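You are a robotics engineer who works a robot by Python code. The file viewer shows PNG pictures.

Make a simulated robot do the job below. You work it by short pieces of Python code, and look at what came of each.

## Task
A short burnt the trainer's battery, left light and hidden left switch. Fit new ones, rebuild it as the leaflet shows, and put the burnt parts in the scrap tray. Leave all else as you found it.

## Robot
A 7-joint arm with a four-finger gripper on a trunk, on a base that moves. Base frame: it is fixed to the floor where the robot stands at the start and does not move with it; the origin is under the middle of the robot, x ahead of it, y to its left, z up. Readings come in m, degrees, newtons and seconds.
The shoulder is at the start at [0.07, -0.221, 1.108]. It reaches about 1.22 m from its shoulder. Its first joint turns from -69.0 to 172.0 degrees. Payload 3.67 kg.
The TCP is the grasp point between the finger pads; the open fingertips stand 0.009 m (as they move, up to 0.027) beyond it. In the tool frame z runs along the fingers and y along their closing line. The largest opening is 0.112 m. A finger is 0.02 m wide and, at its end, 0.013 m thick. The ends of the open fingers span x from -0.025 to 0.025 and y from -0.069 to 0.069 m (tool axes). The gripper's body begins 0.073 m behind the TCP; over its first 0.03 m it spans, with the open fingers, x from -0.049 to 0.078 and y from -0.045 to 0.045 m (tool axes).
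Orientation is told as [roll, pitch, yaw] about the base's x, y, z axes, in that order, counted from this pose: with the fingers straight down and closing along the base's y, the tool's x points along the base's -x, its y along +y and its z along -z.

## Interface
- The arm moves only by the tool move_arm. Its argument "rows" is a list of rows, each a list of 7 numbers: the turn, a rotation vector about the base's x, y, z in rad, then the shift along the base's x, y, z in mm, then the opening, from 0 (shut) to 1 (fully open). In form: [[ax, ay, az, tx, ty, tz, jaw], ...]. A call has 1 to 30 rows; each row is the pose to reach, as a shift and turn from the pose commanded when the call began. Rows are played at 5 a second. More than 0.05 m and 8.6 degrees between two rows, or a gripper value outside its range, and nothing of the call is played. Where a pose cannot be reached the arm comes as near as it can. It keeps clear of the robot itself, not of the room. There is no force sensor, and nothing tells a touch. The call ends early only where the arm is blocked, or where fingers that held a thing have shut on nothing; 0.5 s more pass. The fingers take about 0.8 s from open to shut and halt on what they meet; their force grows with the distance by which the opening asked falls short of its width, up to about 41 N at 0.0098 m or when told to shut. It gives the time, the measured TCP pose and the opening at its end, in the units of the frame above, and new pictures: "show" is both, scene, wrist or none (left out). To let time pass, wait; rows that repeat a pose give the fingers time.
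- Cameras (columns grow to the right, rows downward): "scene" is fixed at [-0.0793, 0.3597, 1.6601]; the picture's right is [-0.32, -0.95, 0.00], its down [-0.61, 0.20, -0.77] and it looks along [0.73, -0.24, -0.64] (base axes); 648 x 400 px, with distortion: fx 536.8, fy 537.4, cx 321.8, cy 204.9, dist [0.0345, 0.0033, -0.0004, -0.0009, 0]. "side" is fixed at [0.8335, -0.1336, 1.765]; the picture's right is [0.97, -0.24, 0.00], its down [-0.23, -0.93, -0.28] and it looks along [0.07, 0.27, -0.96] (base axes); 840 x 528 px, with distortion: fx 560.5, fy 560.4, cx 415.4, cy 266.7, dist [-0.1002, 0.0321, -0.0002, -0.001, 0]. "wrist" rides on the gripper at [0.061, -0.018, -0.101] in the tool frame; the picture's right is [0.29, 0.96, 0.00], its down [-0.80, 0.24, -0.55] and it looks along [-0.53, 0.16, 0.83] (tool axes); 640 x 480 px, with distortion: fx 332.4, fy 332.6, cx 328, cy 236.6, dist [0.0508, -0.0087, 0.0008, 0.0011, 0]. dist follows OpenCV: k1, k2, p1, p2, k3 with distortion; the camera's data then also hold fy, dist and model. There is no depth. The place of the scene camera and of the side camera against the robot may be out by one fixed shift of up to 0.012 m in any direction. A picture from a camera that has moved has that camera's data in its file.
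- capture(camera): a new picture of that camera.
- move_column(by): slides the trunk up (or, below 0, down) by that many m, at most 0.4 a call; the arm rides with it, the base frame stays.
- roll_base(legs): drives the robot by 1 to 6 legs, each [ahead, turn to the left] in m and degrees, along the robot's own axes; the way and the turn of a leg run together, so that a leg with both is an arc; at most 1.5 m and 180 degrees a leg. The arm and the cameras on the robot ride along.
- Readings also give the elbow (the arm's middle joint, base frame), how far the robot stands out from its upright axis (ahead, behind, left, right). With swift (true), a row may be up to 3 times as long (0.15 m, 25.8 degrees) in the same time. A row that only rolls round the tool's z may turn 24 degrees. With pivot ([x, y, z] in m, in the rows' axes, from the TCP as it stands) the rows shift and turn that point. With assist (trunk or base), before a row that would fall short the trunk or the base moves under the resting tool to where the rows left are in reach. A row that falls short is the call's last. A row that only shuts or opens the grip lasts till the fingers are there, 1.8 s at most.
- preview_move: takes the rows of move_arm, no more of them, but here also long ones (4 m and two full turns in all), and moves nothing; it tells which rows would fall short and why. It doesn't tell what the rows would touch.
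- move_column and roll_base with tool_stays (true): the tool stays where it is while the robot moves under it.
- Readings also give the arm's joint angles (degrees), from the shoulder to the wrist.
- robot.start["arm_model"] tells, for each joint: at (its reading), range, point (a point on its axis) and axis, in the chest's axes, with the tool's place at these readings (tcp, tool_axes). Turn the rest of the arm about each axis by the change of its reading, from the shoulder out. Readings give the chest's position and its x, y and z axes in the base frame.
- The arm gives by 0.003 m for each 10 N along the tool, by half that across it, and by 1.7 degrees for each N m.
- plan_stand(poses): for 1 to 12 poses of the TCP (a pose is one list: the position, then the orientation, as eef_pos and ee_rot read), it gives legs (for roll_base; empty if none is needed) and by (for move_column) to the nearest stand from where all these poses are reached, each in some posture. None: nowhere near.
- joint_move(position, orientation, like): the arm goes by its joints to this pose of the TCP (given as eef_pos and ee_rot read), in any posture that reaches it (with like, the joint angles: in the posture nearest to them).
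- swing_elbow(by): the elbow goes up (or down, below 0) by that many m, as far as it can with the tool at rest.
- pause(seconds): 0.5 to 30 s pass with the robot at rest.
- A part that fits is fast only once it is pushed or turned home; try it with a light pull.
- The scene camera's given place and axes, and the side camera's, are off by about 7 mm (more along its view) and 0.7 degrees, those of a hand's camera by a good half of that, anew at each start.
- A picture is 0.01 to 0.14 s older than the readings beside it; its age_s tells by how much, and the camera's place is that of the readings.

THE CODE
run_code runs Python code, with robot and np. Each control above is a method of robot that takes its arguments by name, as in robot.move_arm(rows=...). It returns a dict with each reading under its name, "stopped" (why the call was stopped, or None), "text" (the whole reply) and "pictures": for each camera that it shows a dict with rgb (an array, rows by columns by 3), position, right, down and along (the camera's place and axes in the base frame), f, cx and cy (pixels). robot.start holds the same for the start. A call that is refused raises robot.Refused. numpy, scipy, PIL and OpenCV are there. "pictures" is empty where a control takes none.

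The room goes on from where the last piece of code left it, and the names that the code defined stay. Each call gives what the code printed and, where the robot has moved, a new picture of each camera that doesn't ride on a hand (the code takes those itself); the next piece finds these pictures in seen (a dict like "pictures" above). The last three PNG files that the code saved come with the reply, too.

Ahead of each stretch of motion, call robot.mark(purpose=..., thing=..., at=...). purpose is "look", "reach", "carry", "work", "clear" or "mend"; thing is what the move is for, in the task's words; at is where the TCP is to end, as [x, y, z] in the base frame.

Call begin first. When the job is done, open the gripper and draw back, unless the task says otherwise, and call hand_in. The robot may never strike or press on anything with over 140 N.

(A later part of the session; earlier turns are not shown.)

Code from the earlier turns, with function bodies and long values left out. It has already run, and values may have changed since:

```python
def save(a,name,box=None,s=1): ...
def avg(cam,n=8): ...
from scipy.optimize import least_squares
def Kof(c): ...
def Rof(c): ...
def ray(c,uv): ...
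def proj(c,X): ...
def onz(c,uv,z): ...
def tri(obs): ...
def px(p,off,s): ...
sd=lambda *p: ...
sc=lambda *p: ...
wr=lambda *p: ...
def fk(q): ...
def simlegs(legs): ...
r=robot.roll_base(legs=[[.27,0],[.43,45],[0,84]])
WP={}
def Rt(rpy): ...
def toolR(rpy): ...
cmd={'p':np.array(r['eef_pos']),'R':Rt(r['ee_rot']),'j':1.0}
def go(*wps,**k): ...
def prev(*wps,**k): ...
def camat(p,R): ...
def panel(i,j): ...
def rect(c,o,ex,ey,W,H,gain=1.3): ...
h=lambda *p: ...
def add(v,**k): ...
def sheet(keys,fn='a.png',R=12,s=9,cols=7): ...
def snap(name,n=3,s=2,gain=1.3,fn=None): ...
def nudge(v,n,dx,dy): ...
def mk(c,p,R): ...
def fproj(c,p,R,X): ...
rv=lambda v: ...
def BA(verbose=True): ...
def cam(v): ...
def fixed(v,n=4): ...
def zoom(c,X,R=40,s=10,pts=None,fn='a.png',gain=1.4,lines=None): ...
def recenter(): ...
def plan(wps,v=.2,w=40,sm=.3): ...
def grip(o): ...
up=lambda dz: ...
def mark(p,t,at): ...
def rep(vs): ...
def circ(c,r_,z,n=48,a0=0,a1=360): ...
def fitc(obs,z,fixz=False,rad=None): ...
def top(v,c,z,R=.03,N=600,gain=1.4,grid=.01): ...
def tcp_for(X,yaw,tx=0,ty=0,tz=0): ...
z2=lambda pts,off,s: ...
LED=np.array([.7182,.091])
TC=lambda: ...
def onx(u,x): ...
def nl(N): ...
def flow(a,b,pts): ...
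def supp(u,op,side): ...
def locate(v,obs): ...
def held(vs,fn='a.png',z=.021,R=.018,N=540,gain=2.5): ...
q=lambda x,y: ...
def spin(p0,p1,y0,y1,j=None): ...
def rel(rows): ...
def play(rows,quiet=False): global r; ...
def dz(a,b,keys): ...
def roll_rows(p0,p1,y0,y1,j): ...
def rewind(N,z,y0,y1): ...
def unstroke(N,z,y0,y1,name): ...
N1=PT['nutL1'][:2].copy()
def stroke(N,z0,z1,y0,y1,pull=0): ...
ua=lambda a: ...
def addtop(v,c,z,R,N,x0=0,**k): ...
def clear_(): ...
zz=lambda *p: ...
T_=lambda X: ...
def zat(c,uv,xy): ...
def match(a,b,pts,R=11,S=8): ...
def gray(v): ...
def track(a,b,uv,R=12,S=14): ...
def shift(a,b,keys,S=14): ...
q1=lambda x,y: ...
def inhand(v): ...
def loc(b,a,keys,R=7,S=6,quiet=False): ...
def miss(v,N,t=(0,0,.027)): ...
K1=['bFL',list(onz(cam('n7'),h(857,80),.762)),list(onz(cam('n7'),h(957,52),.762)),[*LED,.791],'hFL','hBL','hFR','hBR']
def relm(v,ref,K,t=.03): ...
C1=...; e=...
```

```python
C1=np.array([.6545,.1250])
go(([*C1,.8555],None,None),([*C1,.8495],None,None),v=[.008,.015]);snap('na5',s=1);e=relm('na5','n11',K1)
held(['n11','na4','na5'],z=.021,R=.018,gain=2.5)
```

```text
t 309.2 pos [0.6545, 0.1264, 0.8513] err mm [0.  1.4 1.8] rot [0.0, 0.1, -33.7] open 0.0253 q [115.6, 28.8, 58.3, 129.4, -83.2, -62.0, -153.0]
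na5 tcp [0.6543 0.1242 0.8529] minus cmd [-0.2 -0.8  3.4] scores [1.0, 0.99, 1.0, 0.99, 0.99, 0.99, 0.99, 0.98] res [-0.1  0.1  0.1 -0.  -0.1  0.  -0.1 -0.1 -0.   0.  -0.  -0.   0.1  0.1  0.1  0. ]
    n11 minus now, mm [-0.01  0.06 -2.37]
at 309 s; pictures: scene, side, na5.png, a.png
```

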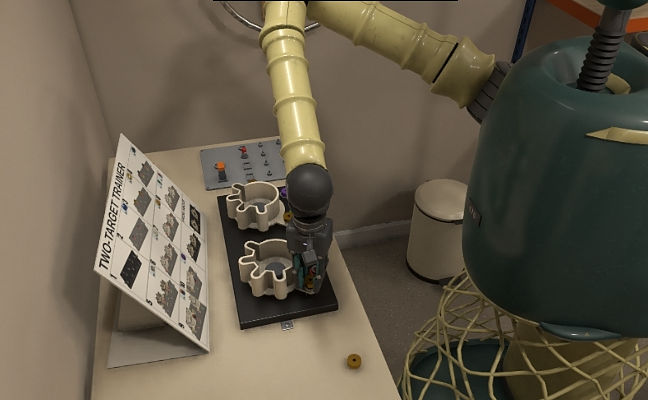

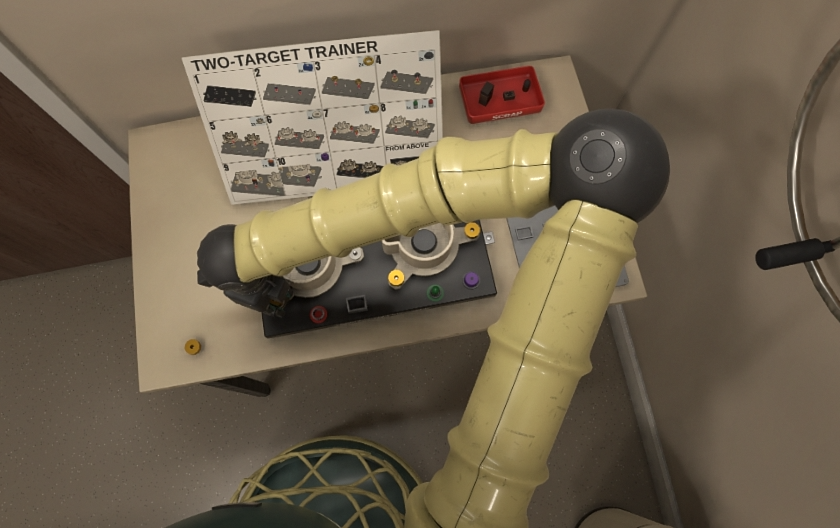

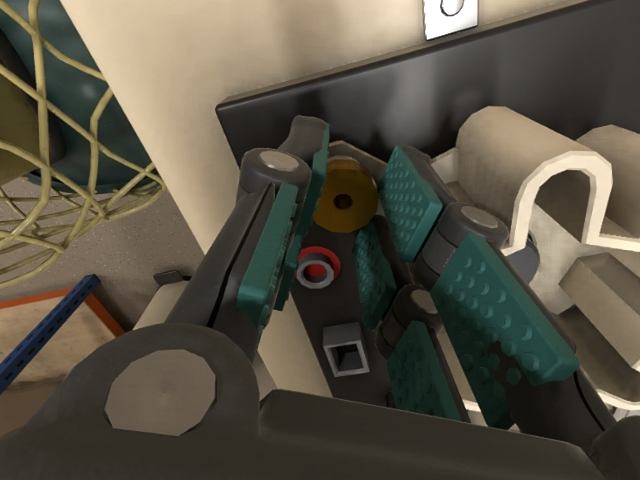

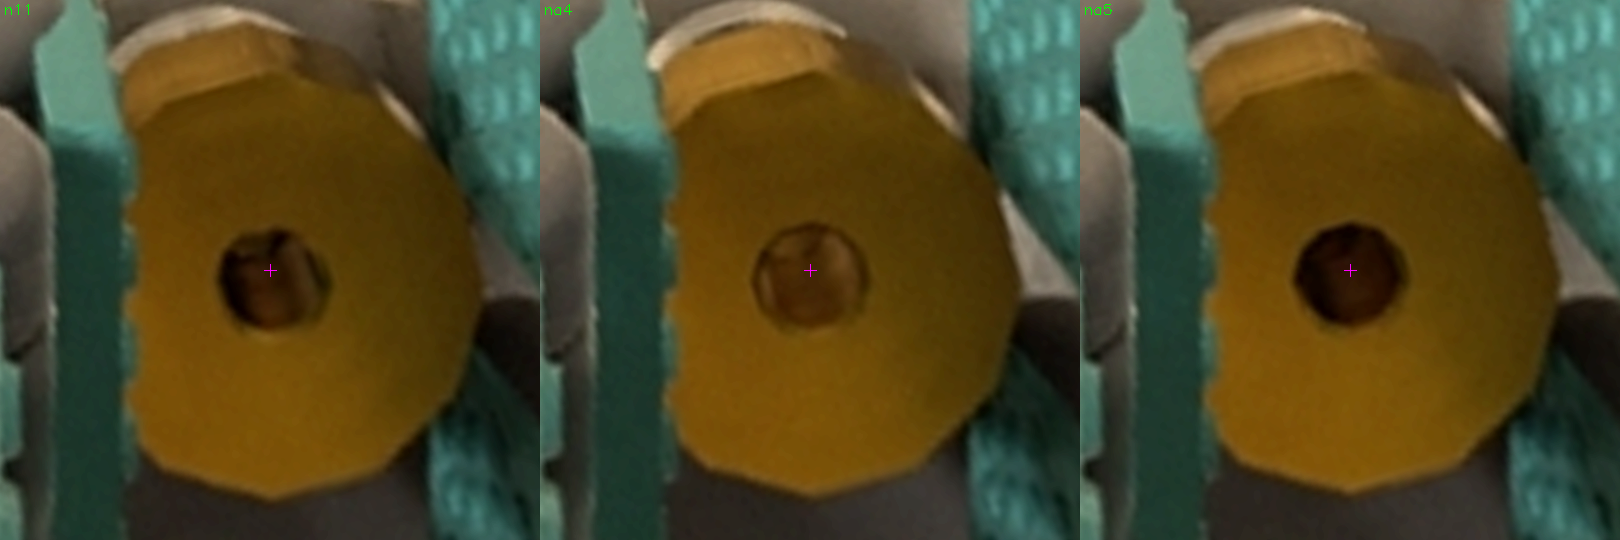

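```python
mark('work','front thumb nut',[*N1,.848])
C1=np.array([.6543,.1247])
stroke(C1,.8495,.8490,326.4,26.4)
snap('na6')
held(['n8','na5','na6'],z=.021,R=.018,gain=2.5)
save(np.clip(WP['n8']['rgb']*1.3,0,255).astype(np.uint8),'b.png',None,2)
```

```text
t 312.4 pos [0.6553, 0.1252, 0.8498] err mm [1.  0.5 0.8] rot [-0.1, 0.3, 26.1] open 0.0253 q [134.0, 13.2, 38.1, 129.4, -68.1, -37.5, 139.1]
at 312 s; pictures: scene, side, na6.png, a.png, b.png
```

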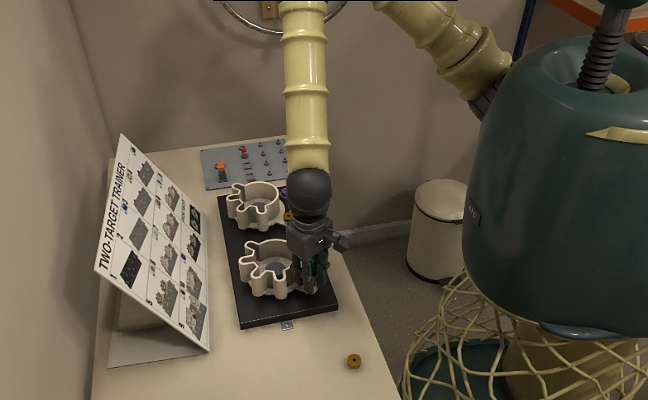

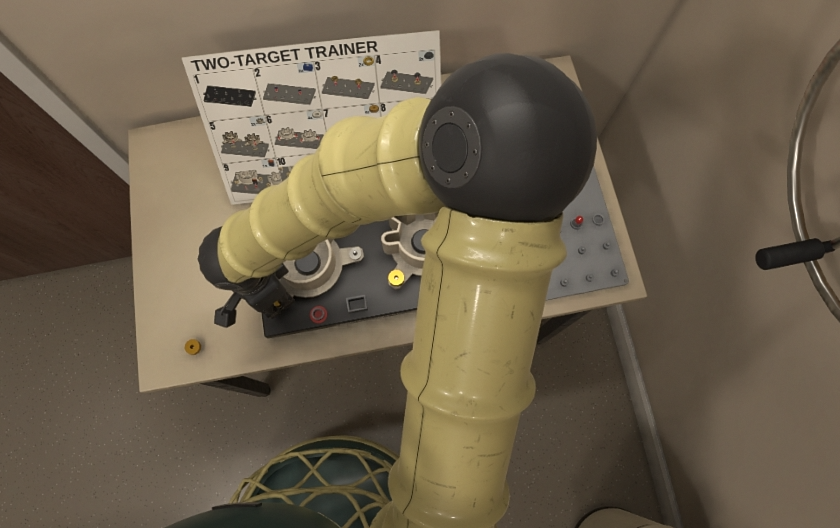

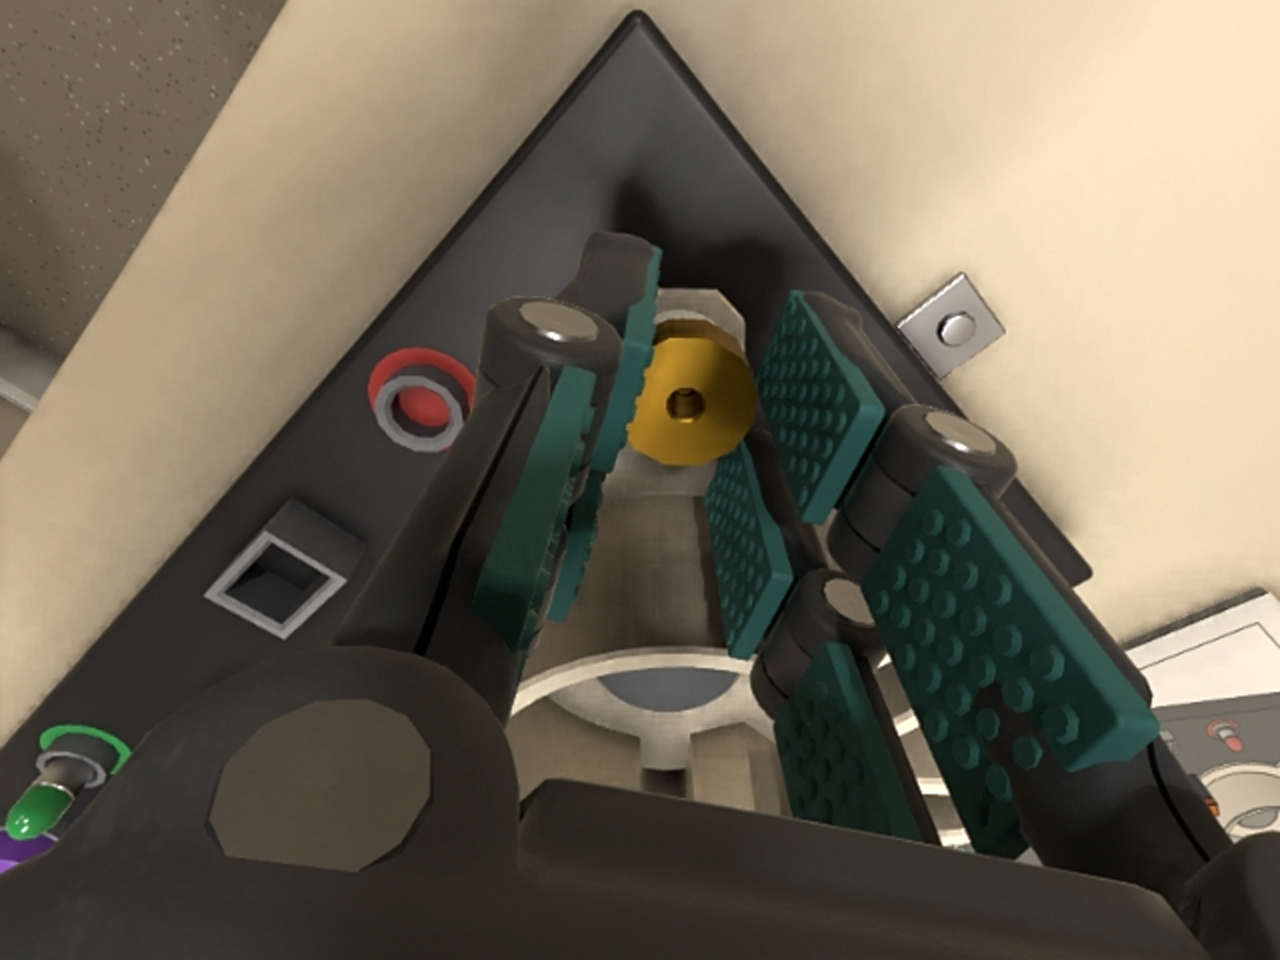

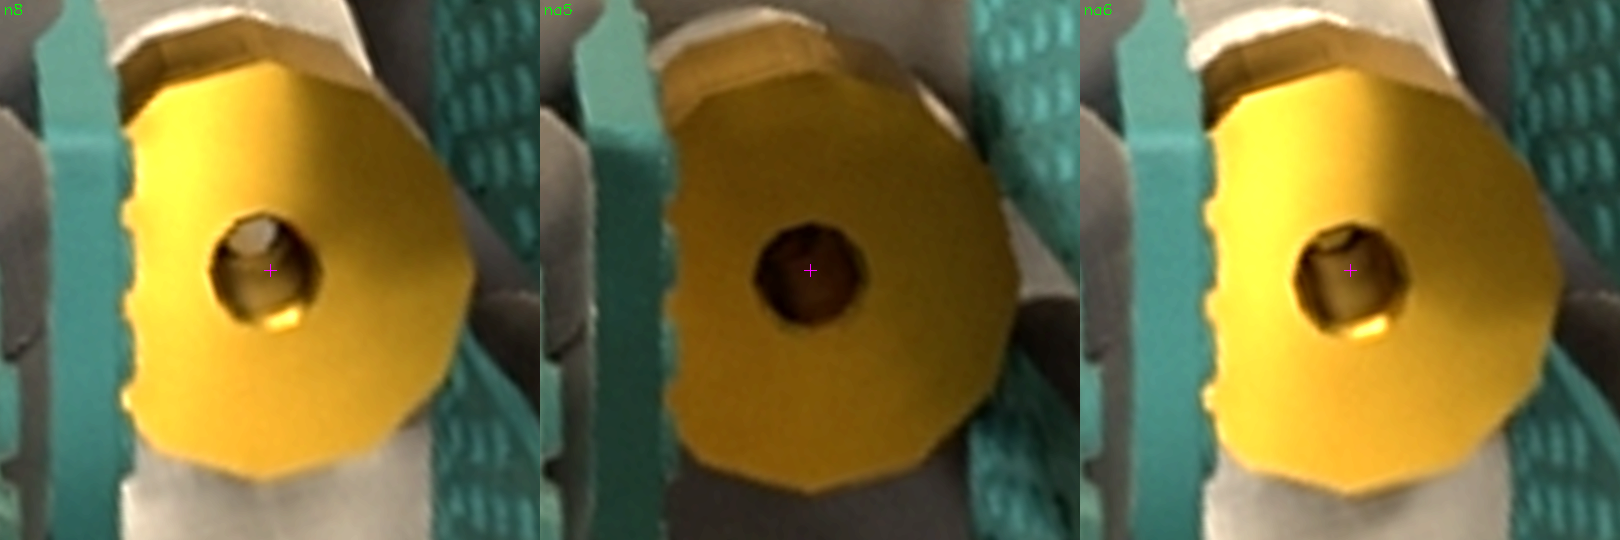

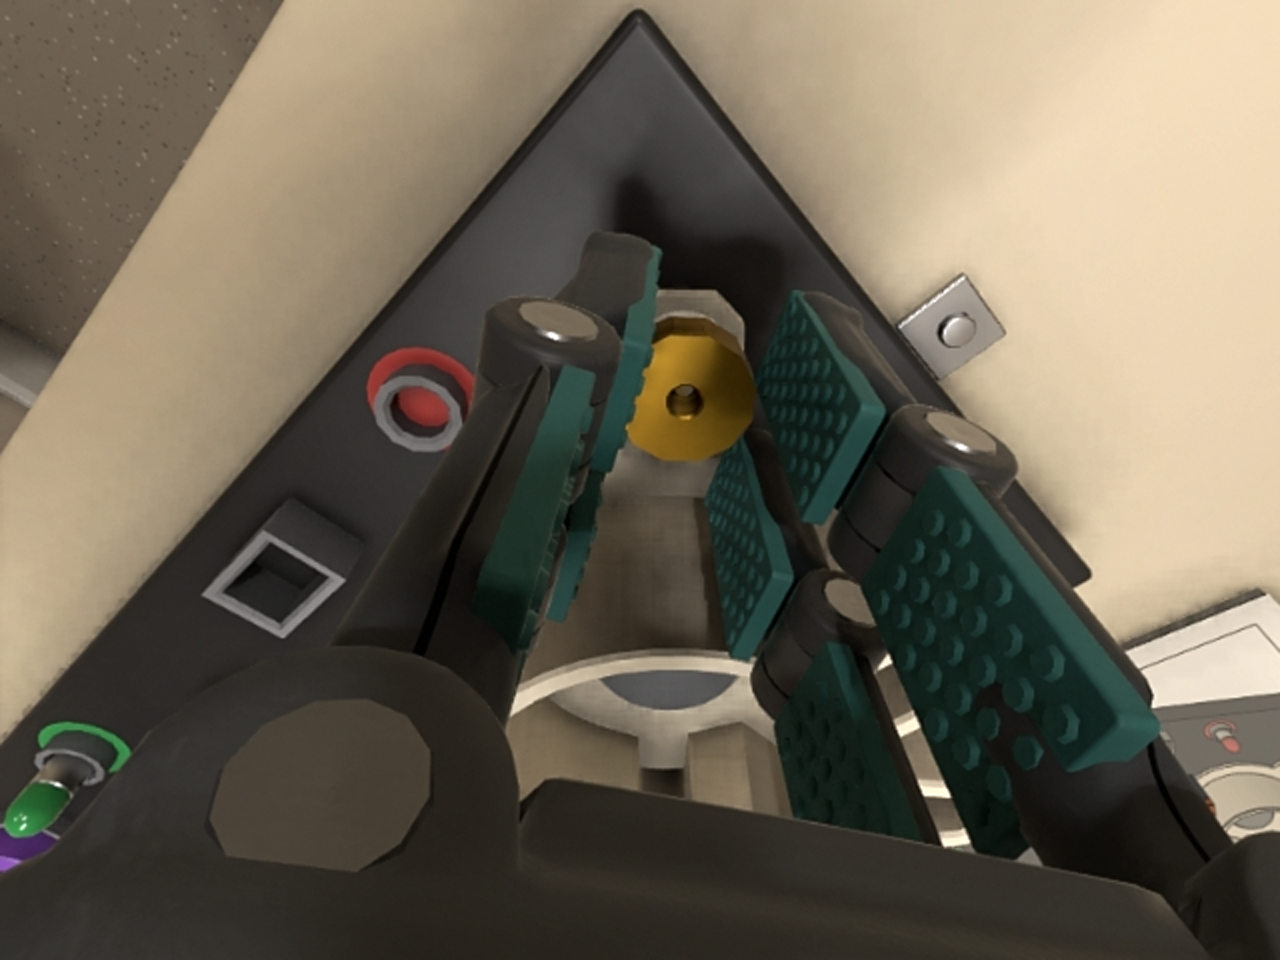

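```python
K2=['bFL',list(onz(cam('n8'),h(957,328),.764)),[*LED,.791],'hFL','hBL','hFR','hBR','bBL']
relm('na6','n8',K2)
rewind(C1,.8500,26.4,326.4);grip(.016);stroke(C1,.8497,.8488,326.4,26.4);snap('na7',s=1);relm('na7','n8',K2)
rewind(C1,.8492,26.4,326.4);grip(.016);stroke(C1,.8490,.8482,326.4,26.4);snap('na8',s=1);relm('na8','n8',K2)
held(['n8','na6','na7','na8'],z=.021,R=.016,N=400,gain=2.5)
```

```text
na6 tcp [0.6545 0.1246 0.8498] minus cmd [ 0.2 -0.1  0.8] scores [0.99, 0.97, 1.0, 0.99, 1.0, 1.0, 0.99, 0.99] res [-0.2  0.1  0.   0.   0.2 -0.1 -0.1  0.  -0.2 -0.  -0.1 -0.1  0.2  0.1  0.2 -0.1]
    n8 minus now, mm [-0.26 -0.06 -0.52]
t 317.6 pos [0.6561, 0.1249, 0.8501] err mm [1.8 0.2 0.1] rot [0.1, 0.0, -33.5] open 0.0254 q [114.0, 29.6, 59.8, 129.6, -84.4, -63.6, -152.7]
t 321.0 pos [0.6549, 0.125, 0.8487] err mm [ 0.6  0.3 -0.1] rot [0.1, -0.1, 26.0] open 0.0254 q [129.8, 18.0, 42.8, 129.5, -73.7, -44.0, 142.9]
na7 tcp [0.6547 0.1247 0.8487] minus cmd [ 0.4 -0.  -0.1] scores [0.95, 0.95, 0.99, 0.99, 1.0, 1.0, 1.0, 0.99] res [ 0.  -1.3 -0.   0.4 -0.2  0.2  0.1 -0.   0.1 -0.   0.1  0.   0.1  0.  -0.2  0.1]
    n8 minus now, mm [-0.57 -0.23  0.56]
t 325.9 pos [0.654, 0.1244, 0.8478] err mm [-0.3 -0.3 -1.4] rot [0.2, 0.2, -33.7] open 0.0257 q [113.0, 30.2, 61.0, 129.6, -84.9, -64.7, -152.4]
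t 329.1 pos [0.6544, 0.1254, 0.8499] err mm [0.1 0.7 1.7] rot [0.1, 0.1, 26.1] open 0.0251 q [125.8, 21.6, 46.9, 129.5, -77.2, -49.1, 144.9]
na8 tcp [0.6547 0.1247 0.8485] minus cmd [0.4 0.  0.3] scores [0.97, 0.97, 0.95, 0.97, 0.99, 0.99, 0.99, 0.99] res [-0.1 -0.8 -0.   0.3 -0.1  0.2  0.1 -0.   0.1  0.   0.   0.   0.2 -0.1 -0.2  0.1]
    n8 minus now, mm [-0.48 -0.23  0.8 ]
at 329 s; pictures: scene, side, na7.png, na8.png, a.png
```

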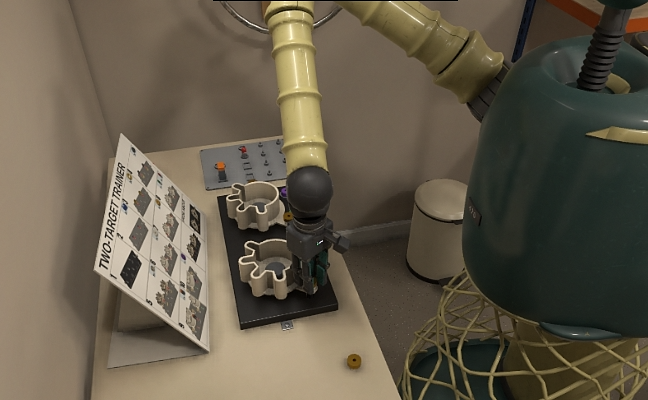

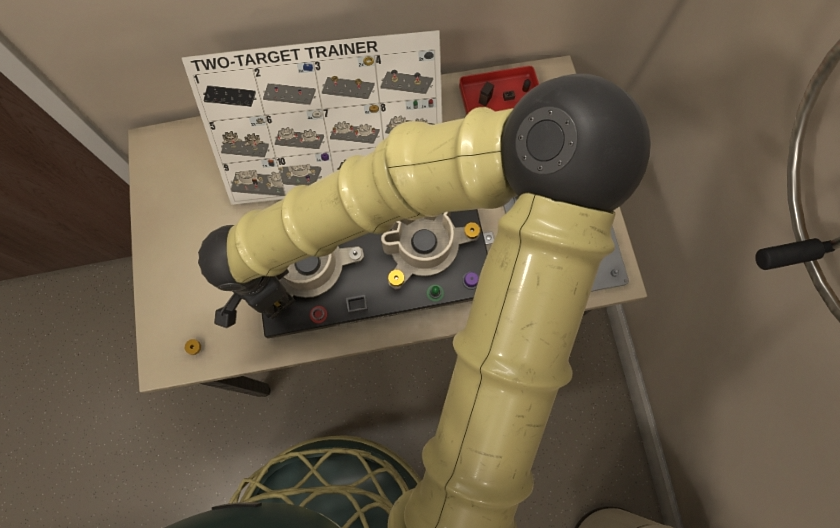

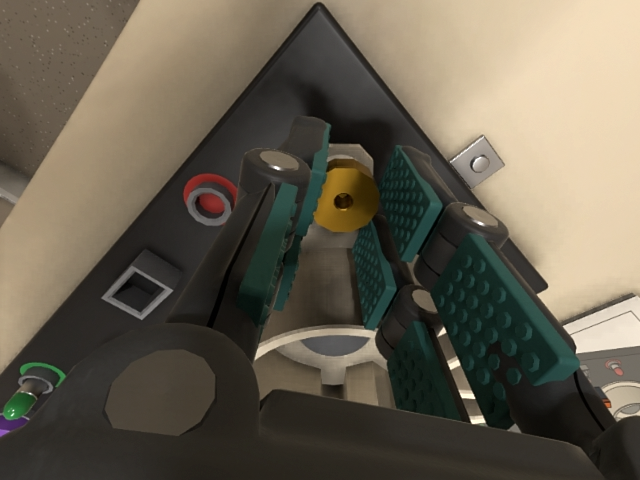

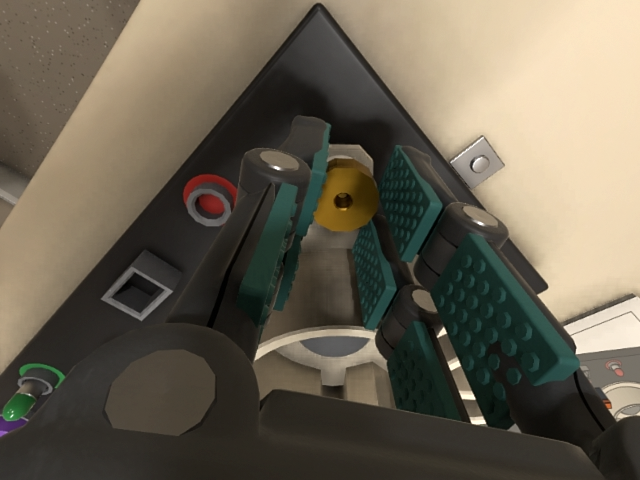

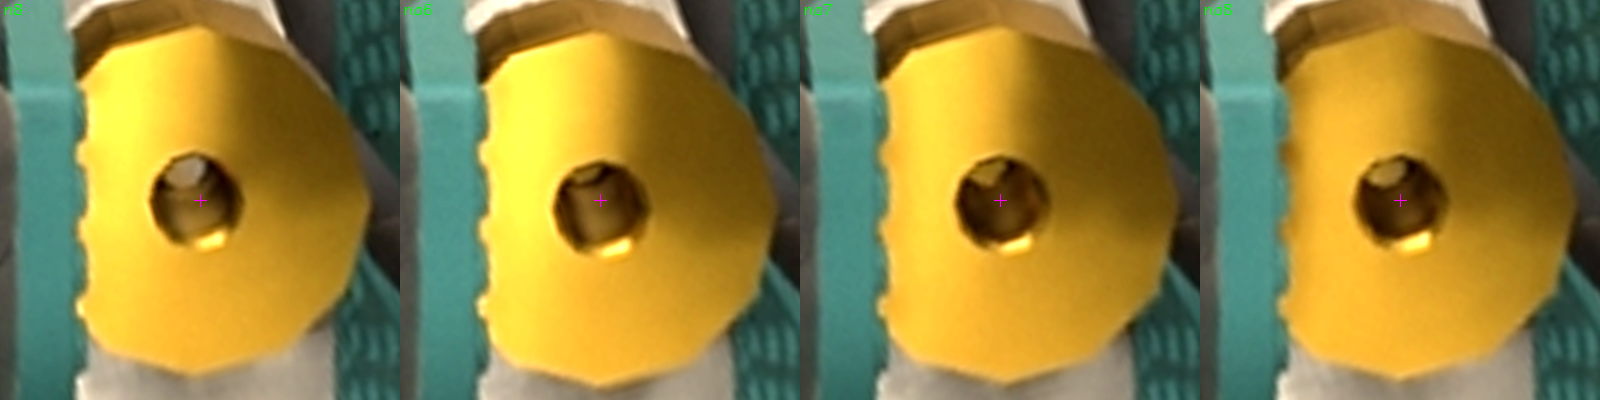

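```python
rewind(C1,.8485,26.4,326.4);grip(.016);stroke(C1,.8484,.8477,326.4,26.4);snap('na9',s=1);relm('na9','n8',K2)
held(['n2','n8','na8','na9'],z=.021,R=.016,N=400,gain=2.5)
```

```text
t 334.0 pos [0.6554, 0.1251, 0.8489] err mm [1.1 0.4 0.4] rot [0.2, 0.2, -33.5] open 0.0252 q [111.0, 30.8, 62.8, 129.5, -85.9, -66.5, -152.1]
t 337.1 pos [0.6548, 0.1247, 0.8475] err mm [ 0.5  0.  -0.2] rot [0.3, 0.0, 26.2] open 0.0252 q [122.2, 24.4, 50.8, 129.6, -80.2, -53.7, 146.3]
na9 tcp [0.6543 0.1246 0.8474] minus cmd [-0.  -0.1 -0.3] scores [0.99, 0.95, 0.9, 0.94, 0.99, 0.99, 0.99, 0.99] res [-0.2 -0.6 -0.1  0.2 -0.   0.5  0.   0.1  0.2 -0.1  0.1 -0.1  0.1 -0.   0.   0.1]
    n8 minus now, mm [-0.1  -0.13  1.88]
at 337 s; pictures: scene, side, na9.png, a.png
```

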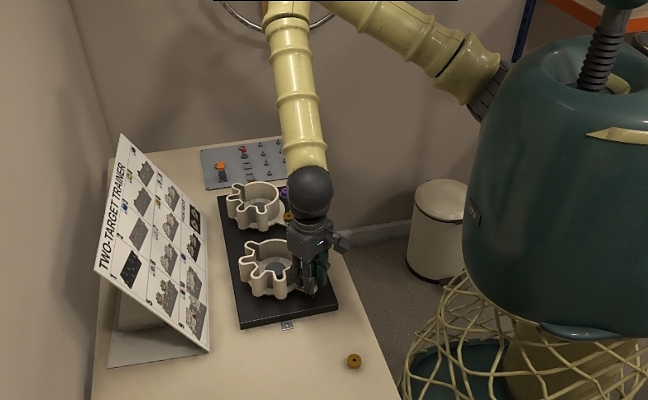

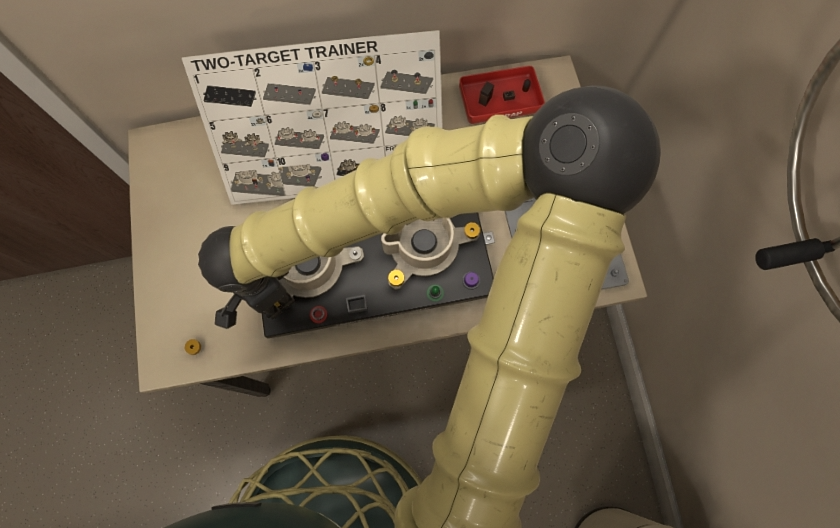

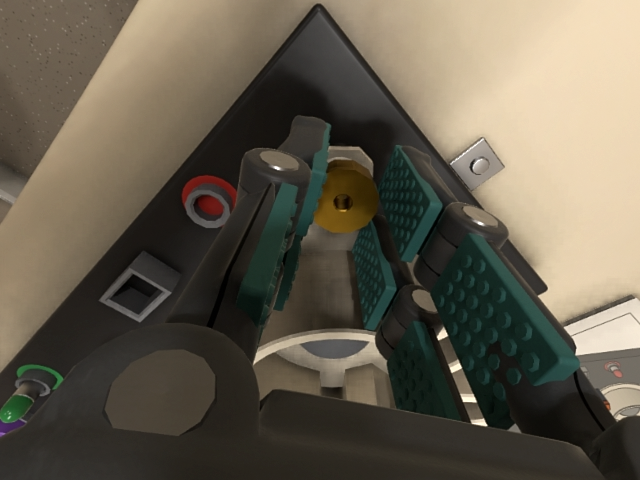

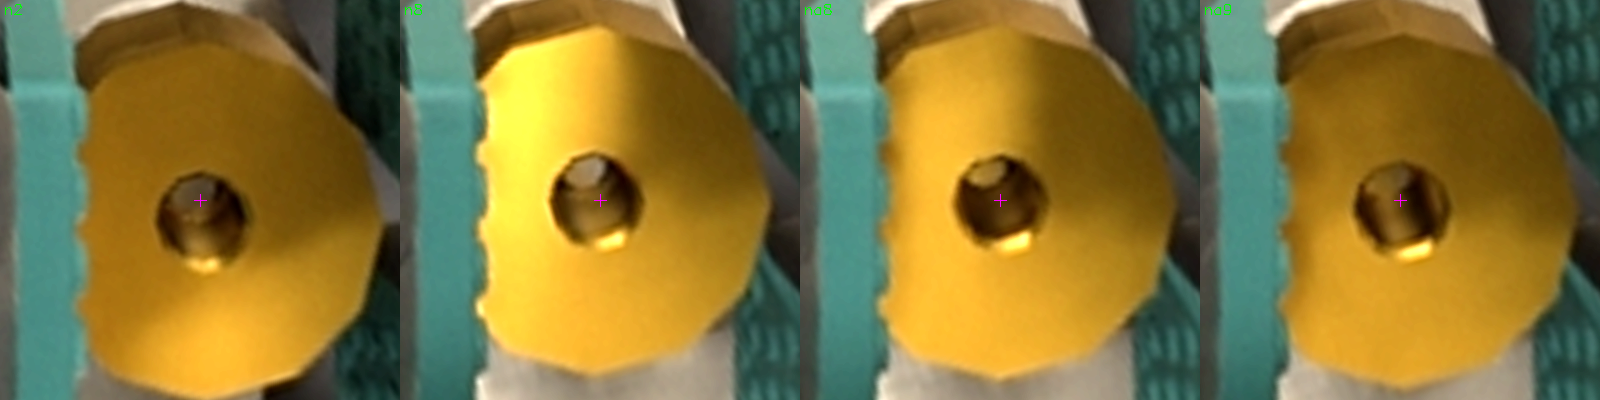

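```python
from scipy import ndimage as ndi
def nutfit(v,z=.021,show=False):
    c=TC();c['rgb']=WP[v]['rgb'];R=.02;N=600;s=2*R/N;t=rect(c,np.array([R,-R,z]),np.array([0,s,0]),np.array([-s,0,0]),N,N,1.).astype(float)
    y=(t[...,0]-t[...,2]*1.35)
    cx,cy=300.,305.
    for it in range(2):
        pts=[]
        for a in np.radians(np.arange(-25,125,1.5)):
            rr=np.arange(175,240,.5);pr=ndi.map_coordinates(y,[cy+rr*np.sin(a),cx+rr*np.cos(a)],order=1);g=ndi.gaussian_filter1d(pr,5,order=1);k=g.argmin();pts.append([cx+rr[k]*np.cos(a),cy+rr[k]*np.sin(a)])
        pts=np.array(pts)
        def f(x):
            d=pts-x[:2];a=np.degrees(np.arctan2(d[:,1],d[:,0]));return np.linalg.norm(d,axis=1)*np.cos(np.radians((a-x[3])%30-15))-x[2]*np.cos(np.radians(15))
        o=min([least_squares(f,[cx,cy,210,a0],loss='soft_l1') for a0 in (-10,0,10)],key=lambda o:o.cost);cx,cy=o.x[:2]
    ang=(o.x[3]+15)%30-15
    print('  ',v,'nut tool x,y mm',round((300-cy)/15,2),round((cx-300)/15,2),'r',round(o.x[2]/15,2),'angle',round(ang,1),'rms',o.fun.std().round(1),'open',WP[v]['open'],'yaw',WP[v]['rot'][2]);return ang
for v in ['n2','n3','n4','n5','n6','n7','n8','n9','m2','m3','na6','na7','na8','na9']: nutfit(v)
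```

```text
n2 nut tool x,y mm -1.77 0.4 r 14.28 angle 3.3 rms 2.9 open 0.0258 yaw 56.8
   n3 nut tool x,y mm -1.72 0.36 r 14.31 angle 1.8 rms 3.1 open 0.0258 yaw 56.8
   n4 nut tool x,y mm -0.72 -0.14 r 13.99 angle 2.4 rms 2.9 open 0.0256 yaw 56.6
   n5 nut tool x,y mm -0.46 -0.13 r 14.01 angle -0.0 rms 2.4 open 0.0256 yaw 92.1
   n6 nut tool x,y mm -0.5 -0.05 r 13.96 angle -4.6 rms 3.8 open 0.0256 yaw -147.7
   n7 nut tool x,y mm -0.3 -0.08 r 14.02 angle 3.4 rms 4.9 open 0.0256 yaw -33.3
   n8 nut tool x,y mm -0.07 -0.33 r 13.93 angle 0.4 rms 2.3 open 0.0258 yaw 26.5
   n9 nut tool x,y mm 0.22 -0.39 r 13.81 angle -0.0 rms 2.3 open 0.0258 yaw 176.5
   m2 nut tool x,y mm -0.06 -0.07 r 13.96 angle -1.5 rms 3.3 open 0.0251 yaw -33.5
   m3 nut tool x,y mm -0.87 0.01 r 13.88 angle -5.3 rms 3.9 open 0.0255 yaw -33.6
   na6 nut tool x,y mm -0.83 0.12 r 14.04 angle -1.3 rms 2.4 open 0.0253 yaw 26.1
   na7 nut tool x,y mm -0.21 0.08 r 14.28 angle 1.0 rms 2.7 open 0.0254 yaw 26.0
   na8 nut tool x,y mm -0.26 0.03 r 14.09 angle -0.3 rms 2.6 open 0.0251 yaw 26.1
   na9 nut tool x,y mm -0.75 0.03 r 14.2 angle -0.0 rms 2.0 open 0.0252 yaw 26.2
at 337 s; pictures: none, as the robot has not moved
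```

```python
rewind(C1,.8482,26.4,326.4);grip(.016);stroke(C1,.8482,.8478,326.4,136.4);snap('nz0',s=1);nutfit('nz0')
def tighten(C,z,y,ymin,pre,step=22):
    vs=[];o0=r['opening']
    while y-step>=ymin-1e-6:
        y-=step;play(roll_rows([*C,z],[*C,z],y+step,y,cmd['j']),quiet=True);v=pre+str(len(vs)+1);snap(v,s=1,fn='w.png');vs.append(v);a=nutfit(v)
        lag=(r['ee_rot'][2]-y+180)%360-180;print('     cmd yaw',round(y,1),'lag',round(lag,1))
        if abs(a)>6 or r['opening']-o0>.0005 or lag>.8: break
    return y,vs
held(['na9','nz0'],z=.021,R=.016,N=400,gain=2.5)
```

```text
t 342.2 pos [0.6541, 0.125, 0.8482] err mm [-0.2  0.3  0. ] rot [0.1, 0.1, -33.6] open 0.0257 q [110.2, 31.3, 63.8, 129.5, -86.2, -67.4, -152.1]
t 344.3 pos [0.6537, 0.1252, 0.8467] err mm [-0.6  0.5 -1.1] rot [0.0, 0.4, 136.2] open 0.0257 q [114.8, 28.9, 58.8, 129.3, -83.6, -62.8, 37.3]
   nz0 nut tool x,y mm -0.68 -0.06 r 14.1 angle 1.5 rms 2.8 open 0.0257 yaw 136.2
at 344 s; pictures: scene, side, nz0.png, a.png
```

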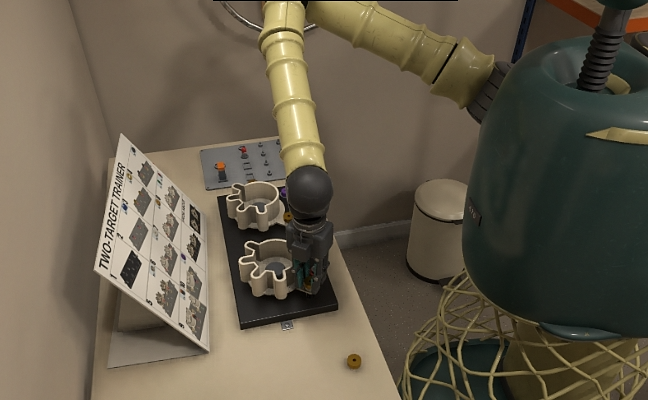

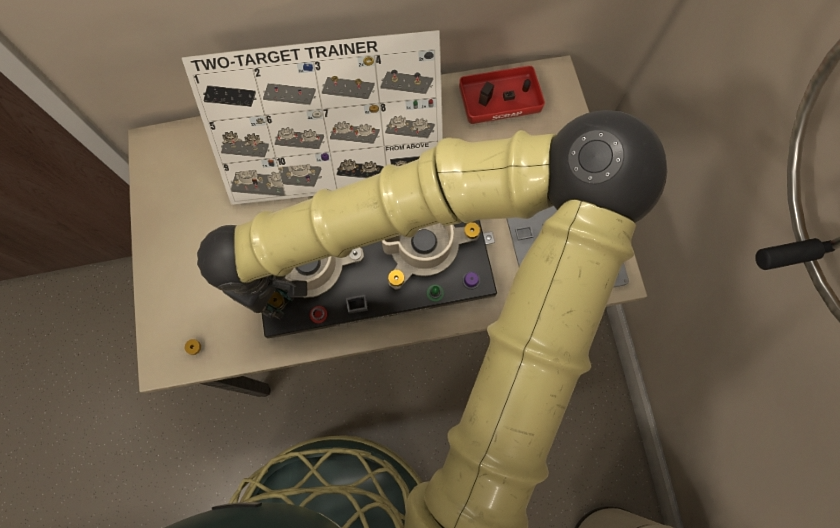

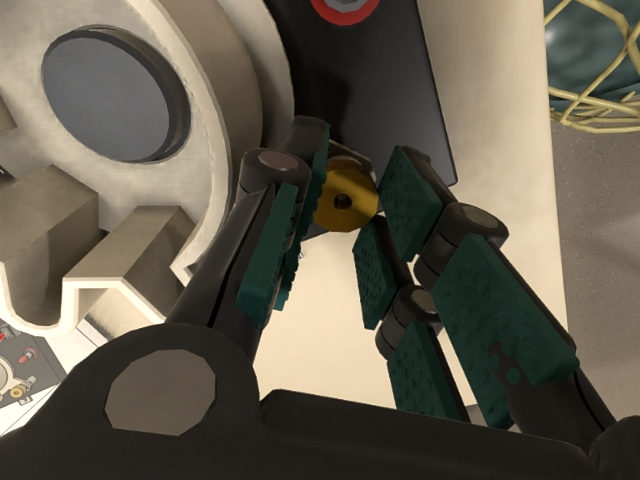

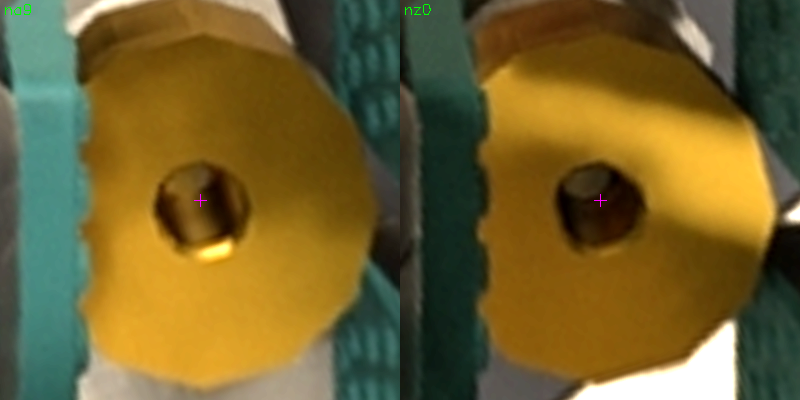

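```python
y,vs=tighten(C1,.8477,136.4,20,'nz')
held((['nz0']+vs)[-4:],z=.021,R=.016,N=400,gain=2.5)
```

```text
nz1 nut tool x,y mm -1.02 0.32 r 13.85 angle -1.1 rms 3.5 open 0.0257 yaw 114.3
     cmd yaw 114.4 lag -0.1
   nz2 nut tool x,y mm -0.92 0.11 r 13.92 angle 0.9 rms 2.3 open 0.0257 yaw 92.7
     cmd yaw 92.4 lag 0.3
   nz3 nut tool x,y mm -0.47 0.07 r 13.98 angle -0.3 rms 2.1 open 0.0252 yaw 70.7
     cmd yaw 70.4 lag 0.3
   nz4 nut tool x,y mm -0.64 0.08 r 13.96 angle -9.5 rms 2.9 open 0.026 yaw 49.0
     cmd yaw 48.4 lag 0.6
at 347 s; pictures: scene, side, w.png, a.png
```

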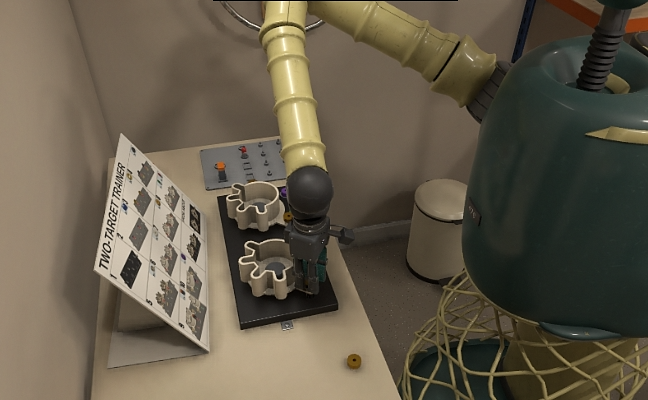

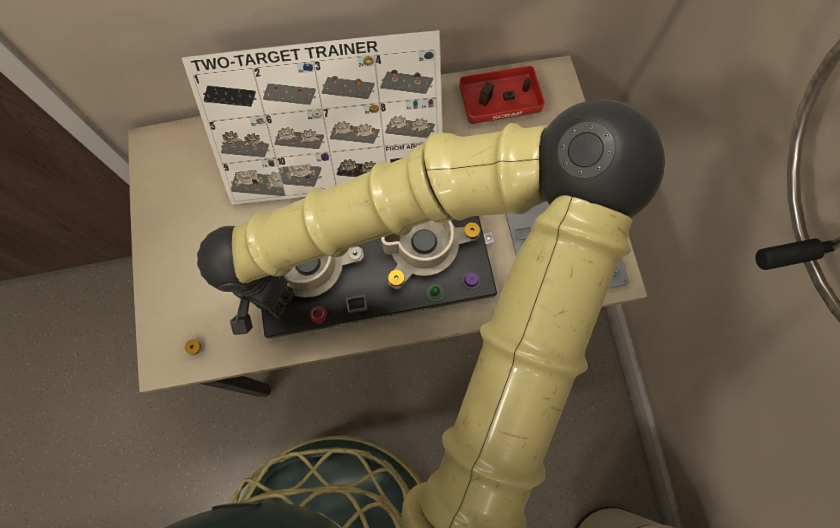

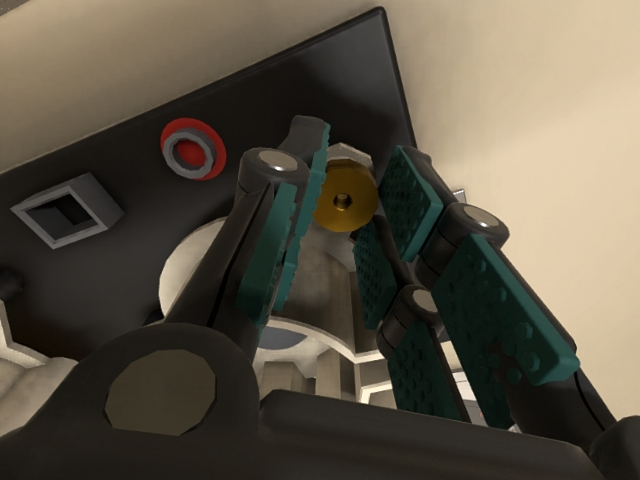

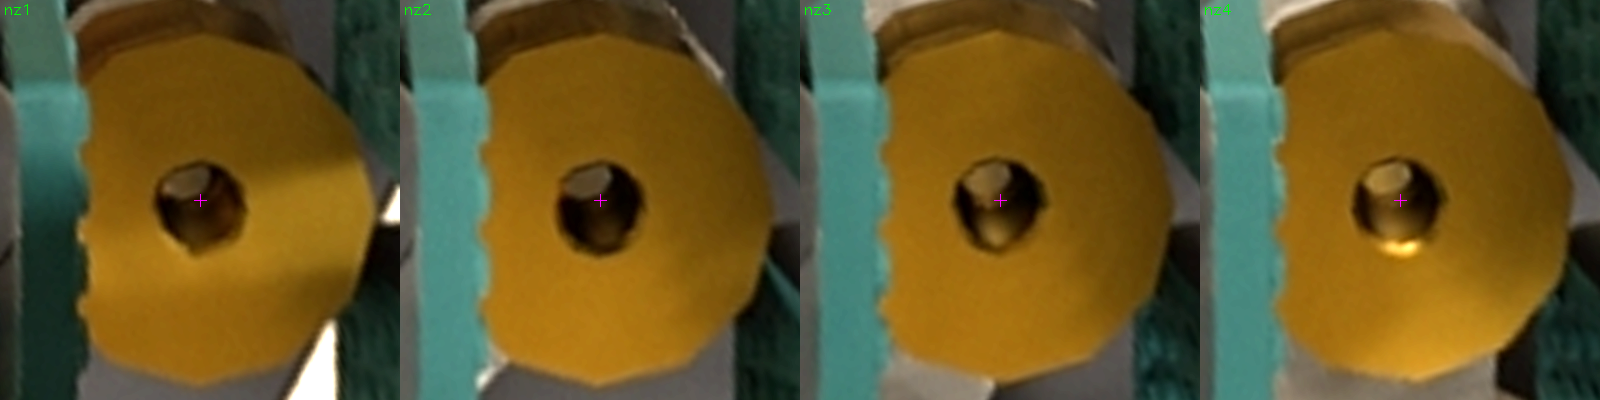

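```python
play([(np.array([*C1,.8477]),Rt([0,0,42.4]),cmd['j']),(np.array([*C1,.8495]),Rt([0,0,42.4]),cmd['j'])]);snap('nz5',s=1,fn='w.png');nutfit('nz5')
K3=['bFL',[*LED,.791],'hFL','hBL','hFR','hBR']
relm('nz4','n2',K3);relm('nz5','n2',K3)
save(np.hstack([top(v,N1,.8265,R=.018,N=520,gain=2.3) for v in ['n2','nz4','nz5']]),'b.png')
```

```text
t 347.6 pos [0.6534, 0.1254, 0.8463] err mm [-0.9  0.7 -3.2] rot [-0.1, 0.0, 42.4] open 0.0256 q [118.2, 26.9, 55.0, 129.4, -82.1, -58.6, 130.7]
   nz5 nut tool x,y mm -0.59 0.08 r 13.96 angle -11.0 rms 2.6 open 0.0256 yaw 42.4
nz4 tcp [0.6552 0.1246 0.847 ] minus cmd [ 0.9 -0.1 -0.7] scores [0.76, 0.89, 0.93, 0.97, 0.59, 0.97] res [ 0.   0.4  0.  -0.1  0.1 -0.  -0.3 -0.3]
    n2 minus now, mm [-0.33  0.07 -1.85]
nz5 tcp [0.6554 0.1246 0.8469] minus cmd [ 1.1 -0.1 -2.6] scores [0.64, 0.89, 0.92, 0.96, 0.69, 0.97] res [-0.4  0.1 -0.1 -0.4  0.3  0.   0.1  0.1]
    n2 minus now, mm [-0.45  0.04 -1.68]
at 348 s; pictures: scene, side, w.png, b.png
```

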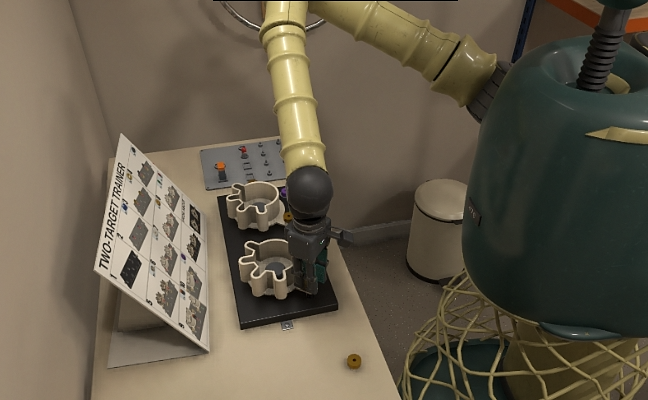

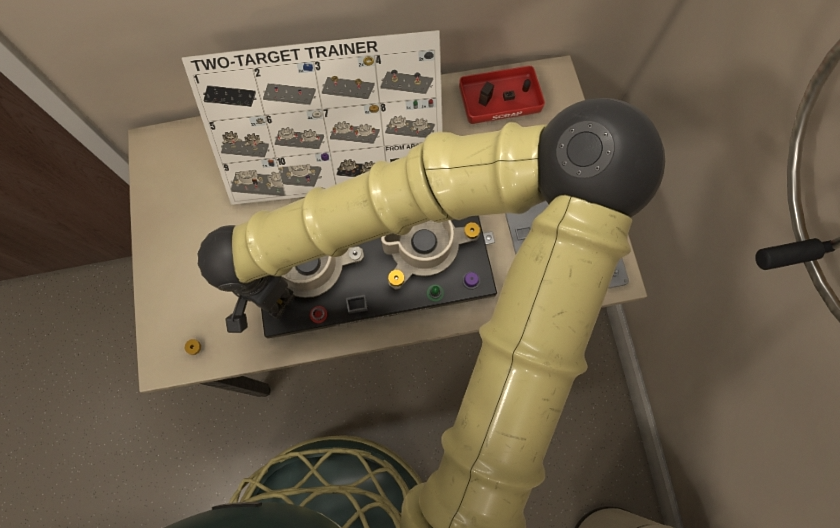

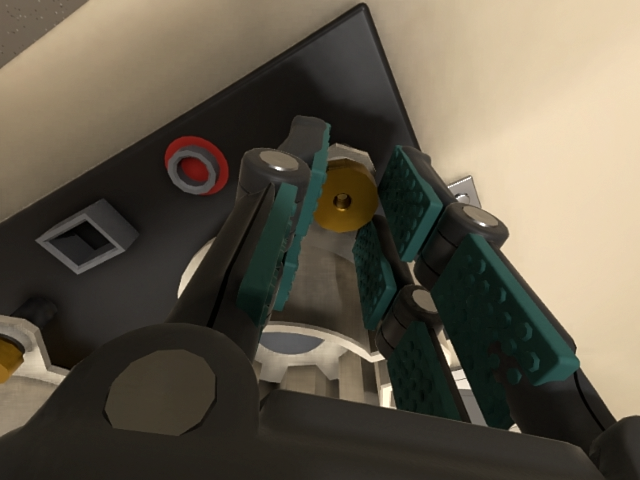

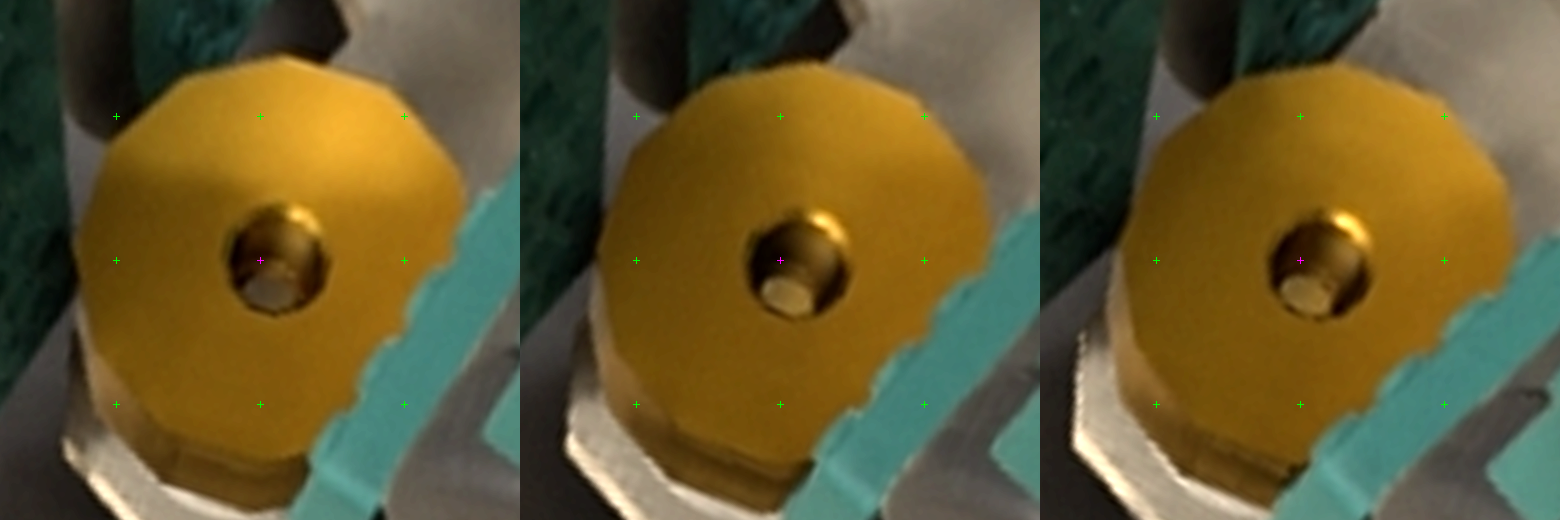

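```python
mark('clear','front thumb nut',[*C1,.875])
grip(.032)
mark('reach','right thumb nut',[.4803,.0905,.795])
go(([*C1,.862],None,None),([C1[0]-.02,C1[1]-.008,.878],52,None),([.50,.092,.86],132,.04),([.4803,.0905,.82],146.4,.04),v=[.08,.12,.18,.12],w=42)
snap('ma1',s=1)
save(top('ma1',[.4803,.0905],.7745,R=.025),'b.png')
```

```text
t 348.5 pos [0.6535, 0.1263, 0.8497] err mm [-0.8  1.6  0.2] rot [-0.1, 0.0, 42.3] open 0.0316 q [118.3, 26.9, 55.1, 129.3, -81.8, -58.7, 130.7]
t 352.3 pos [0.4778, 0.0907, 0.8194] err mm [-2.5  0.2 -0.6] rot [0.2, 0.0, 146.5] open 0.0403 q [108.5, 8.4, 65.9, 123.1, -84.9, -62.6, 43.8]
at 352 s; pictures: scene, side, ma1.png, b.png
```

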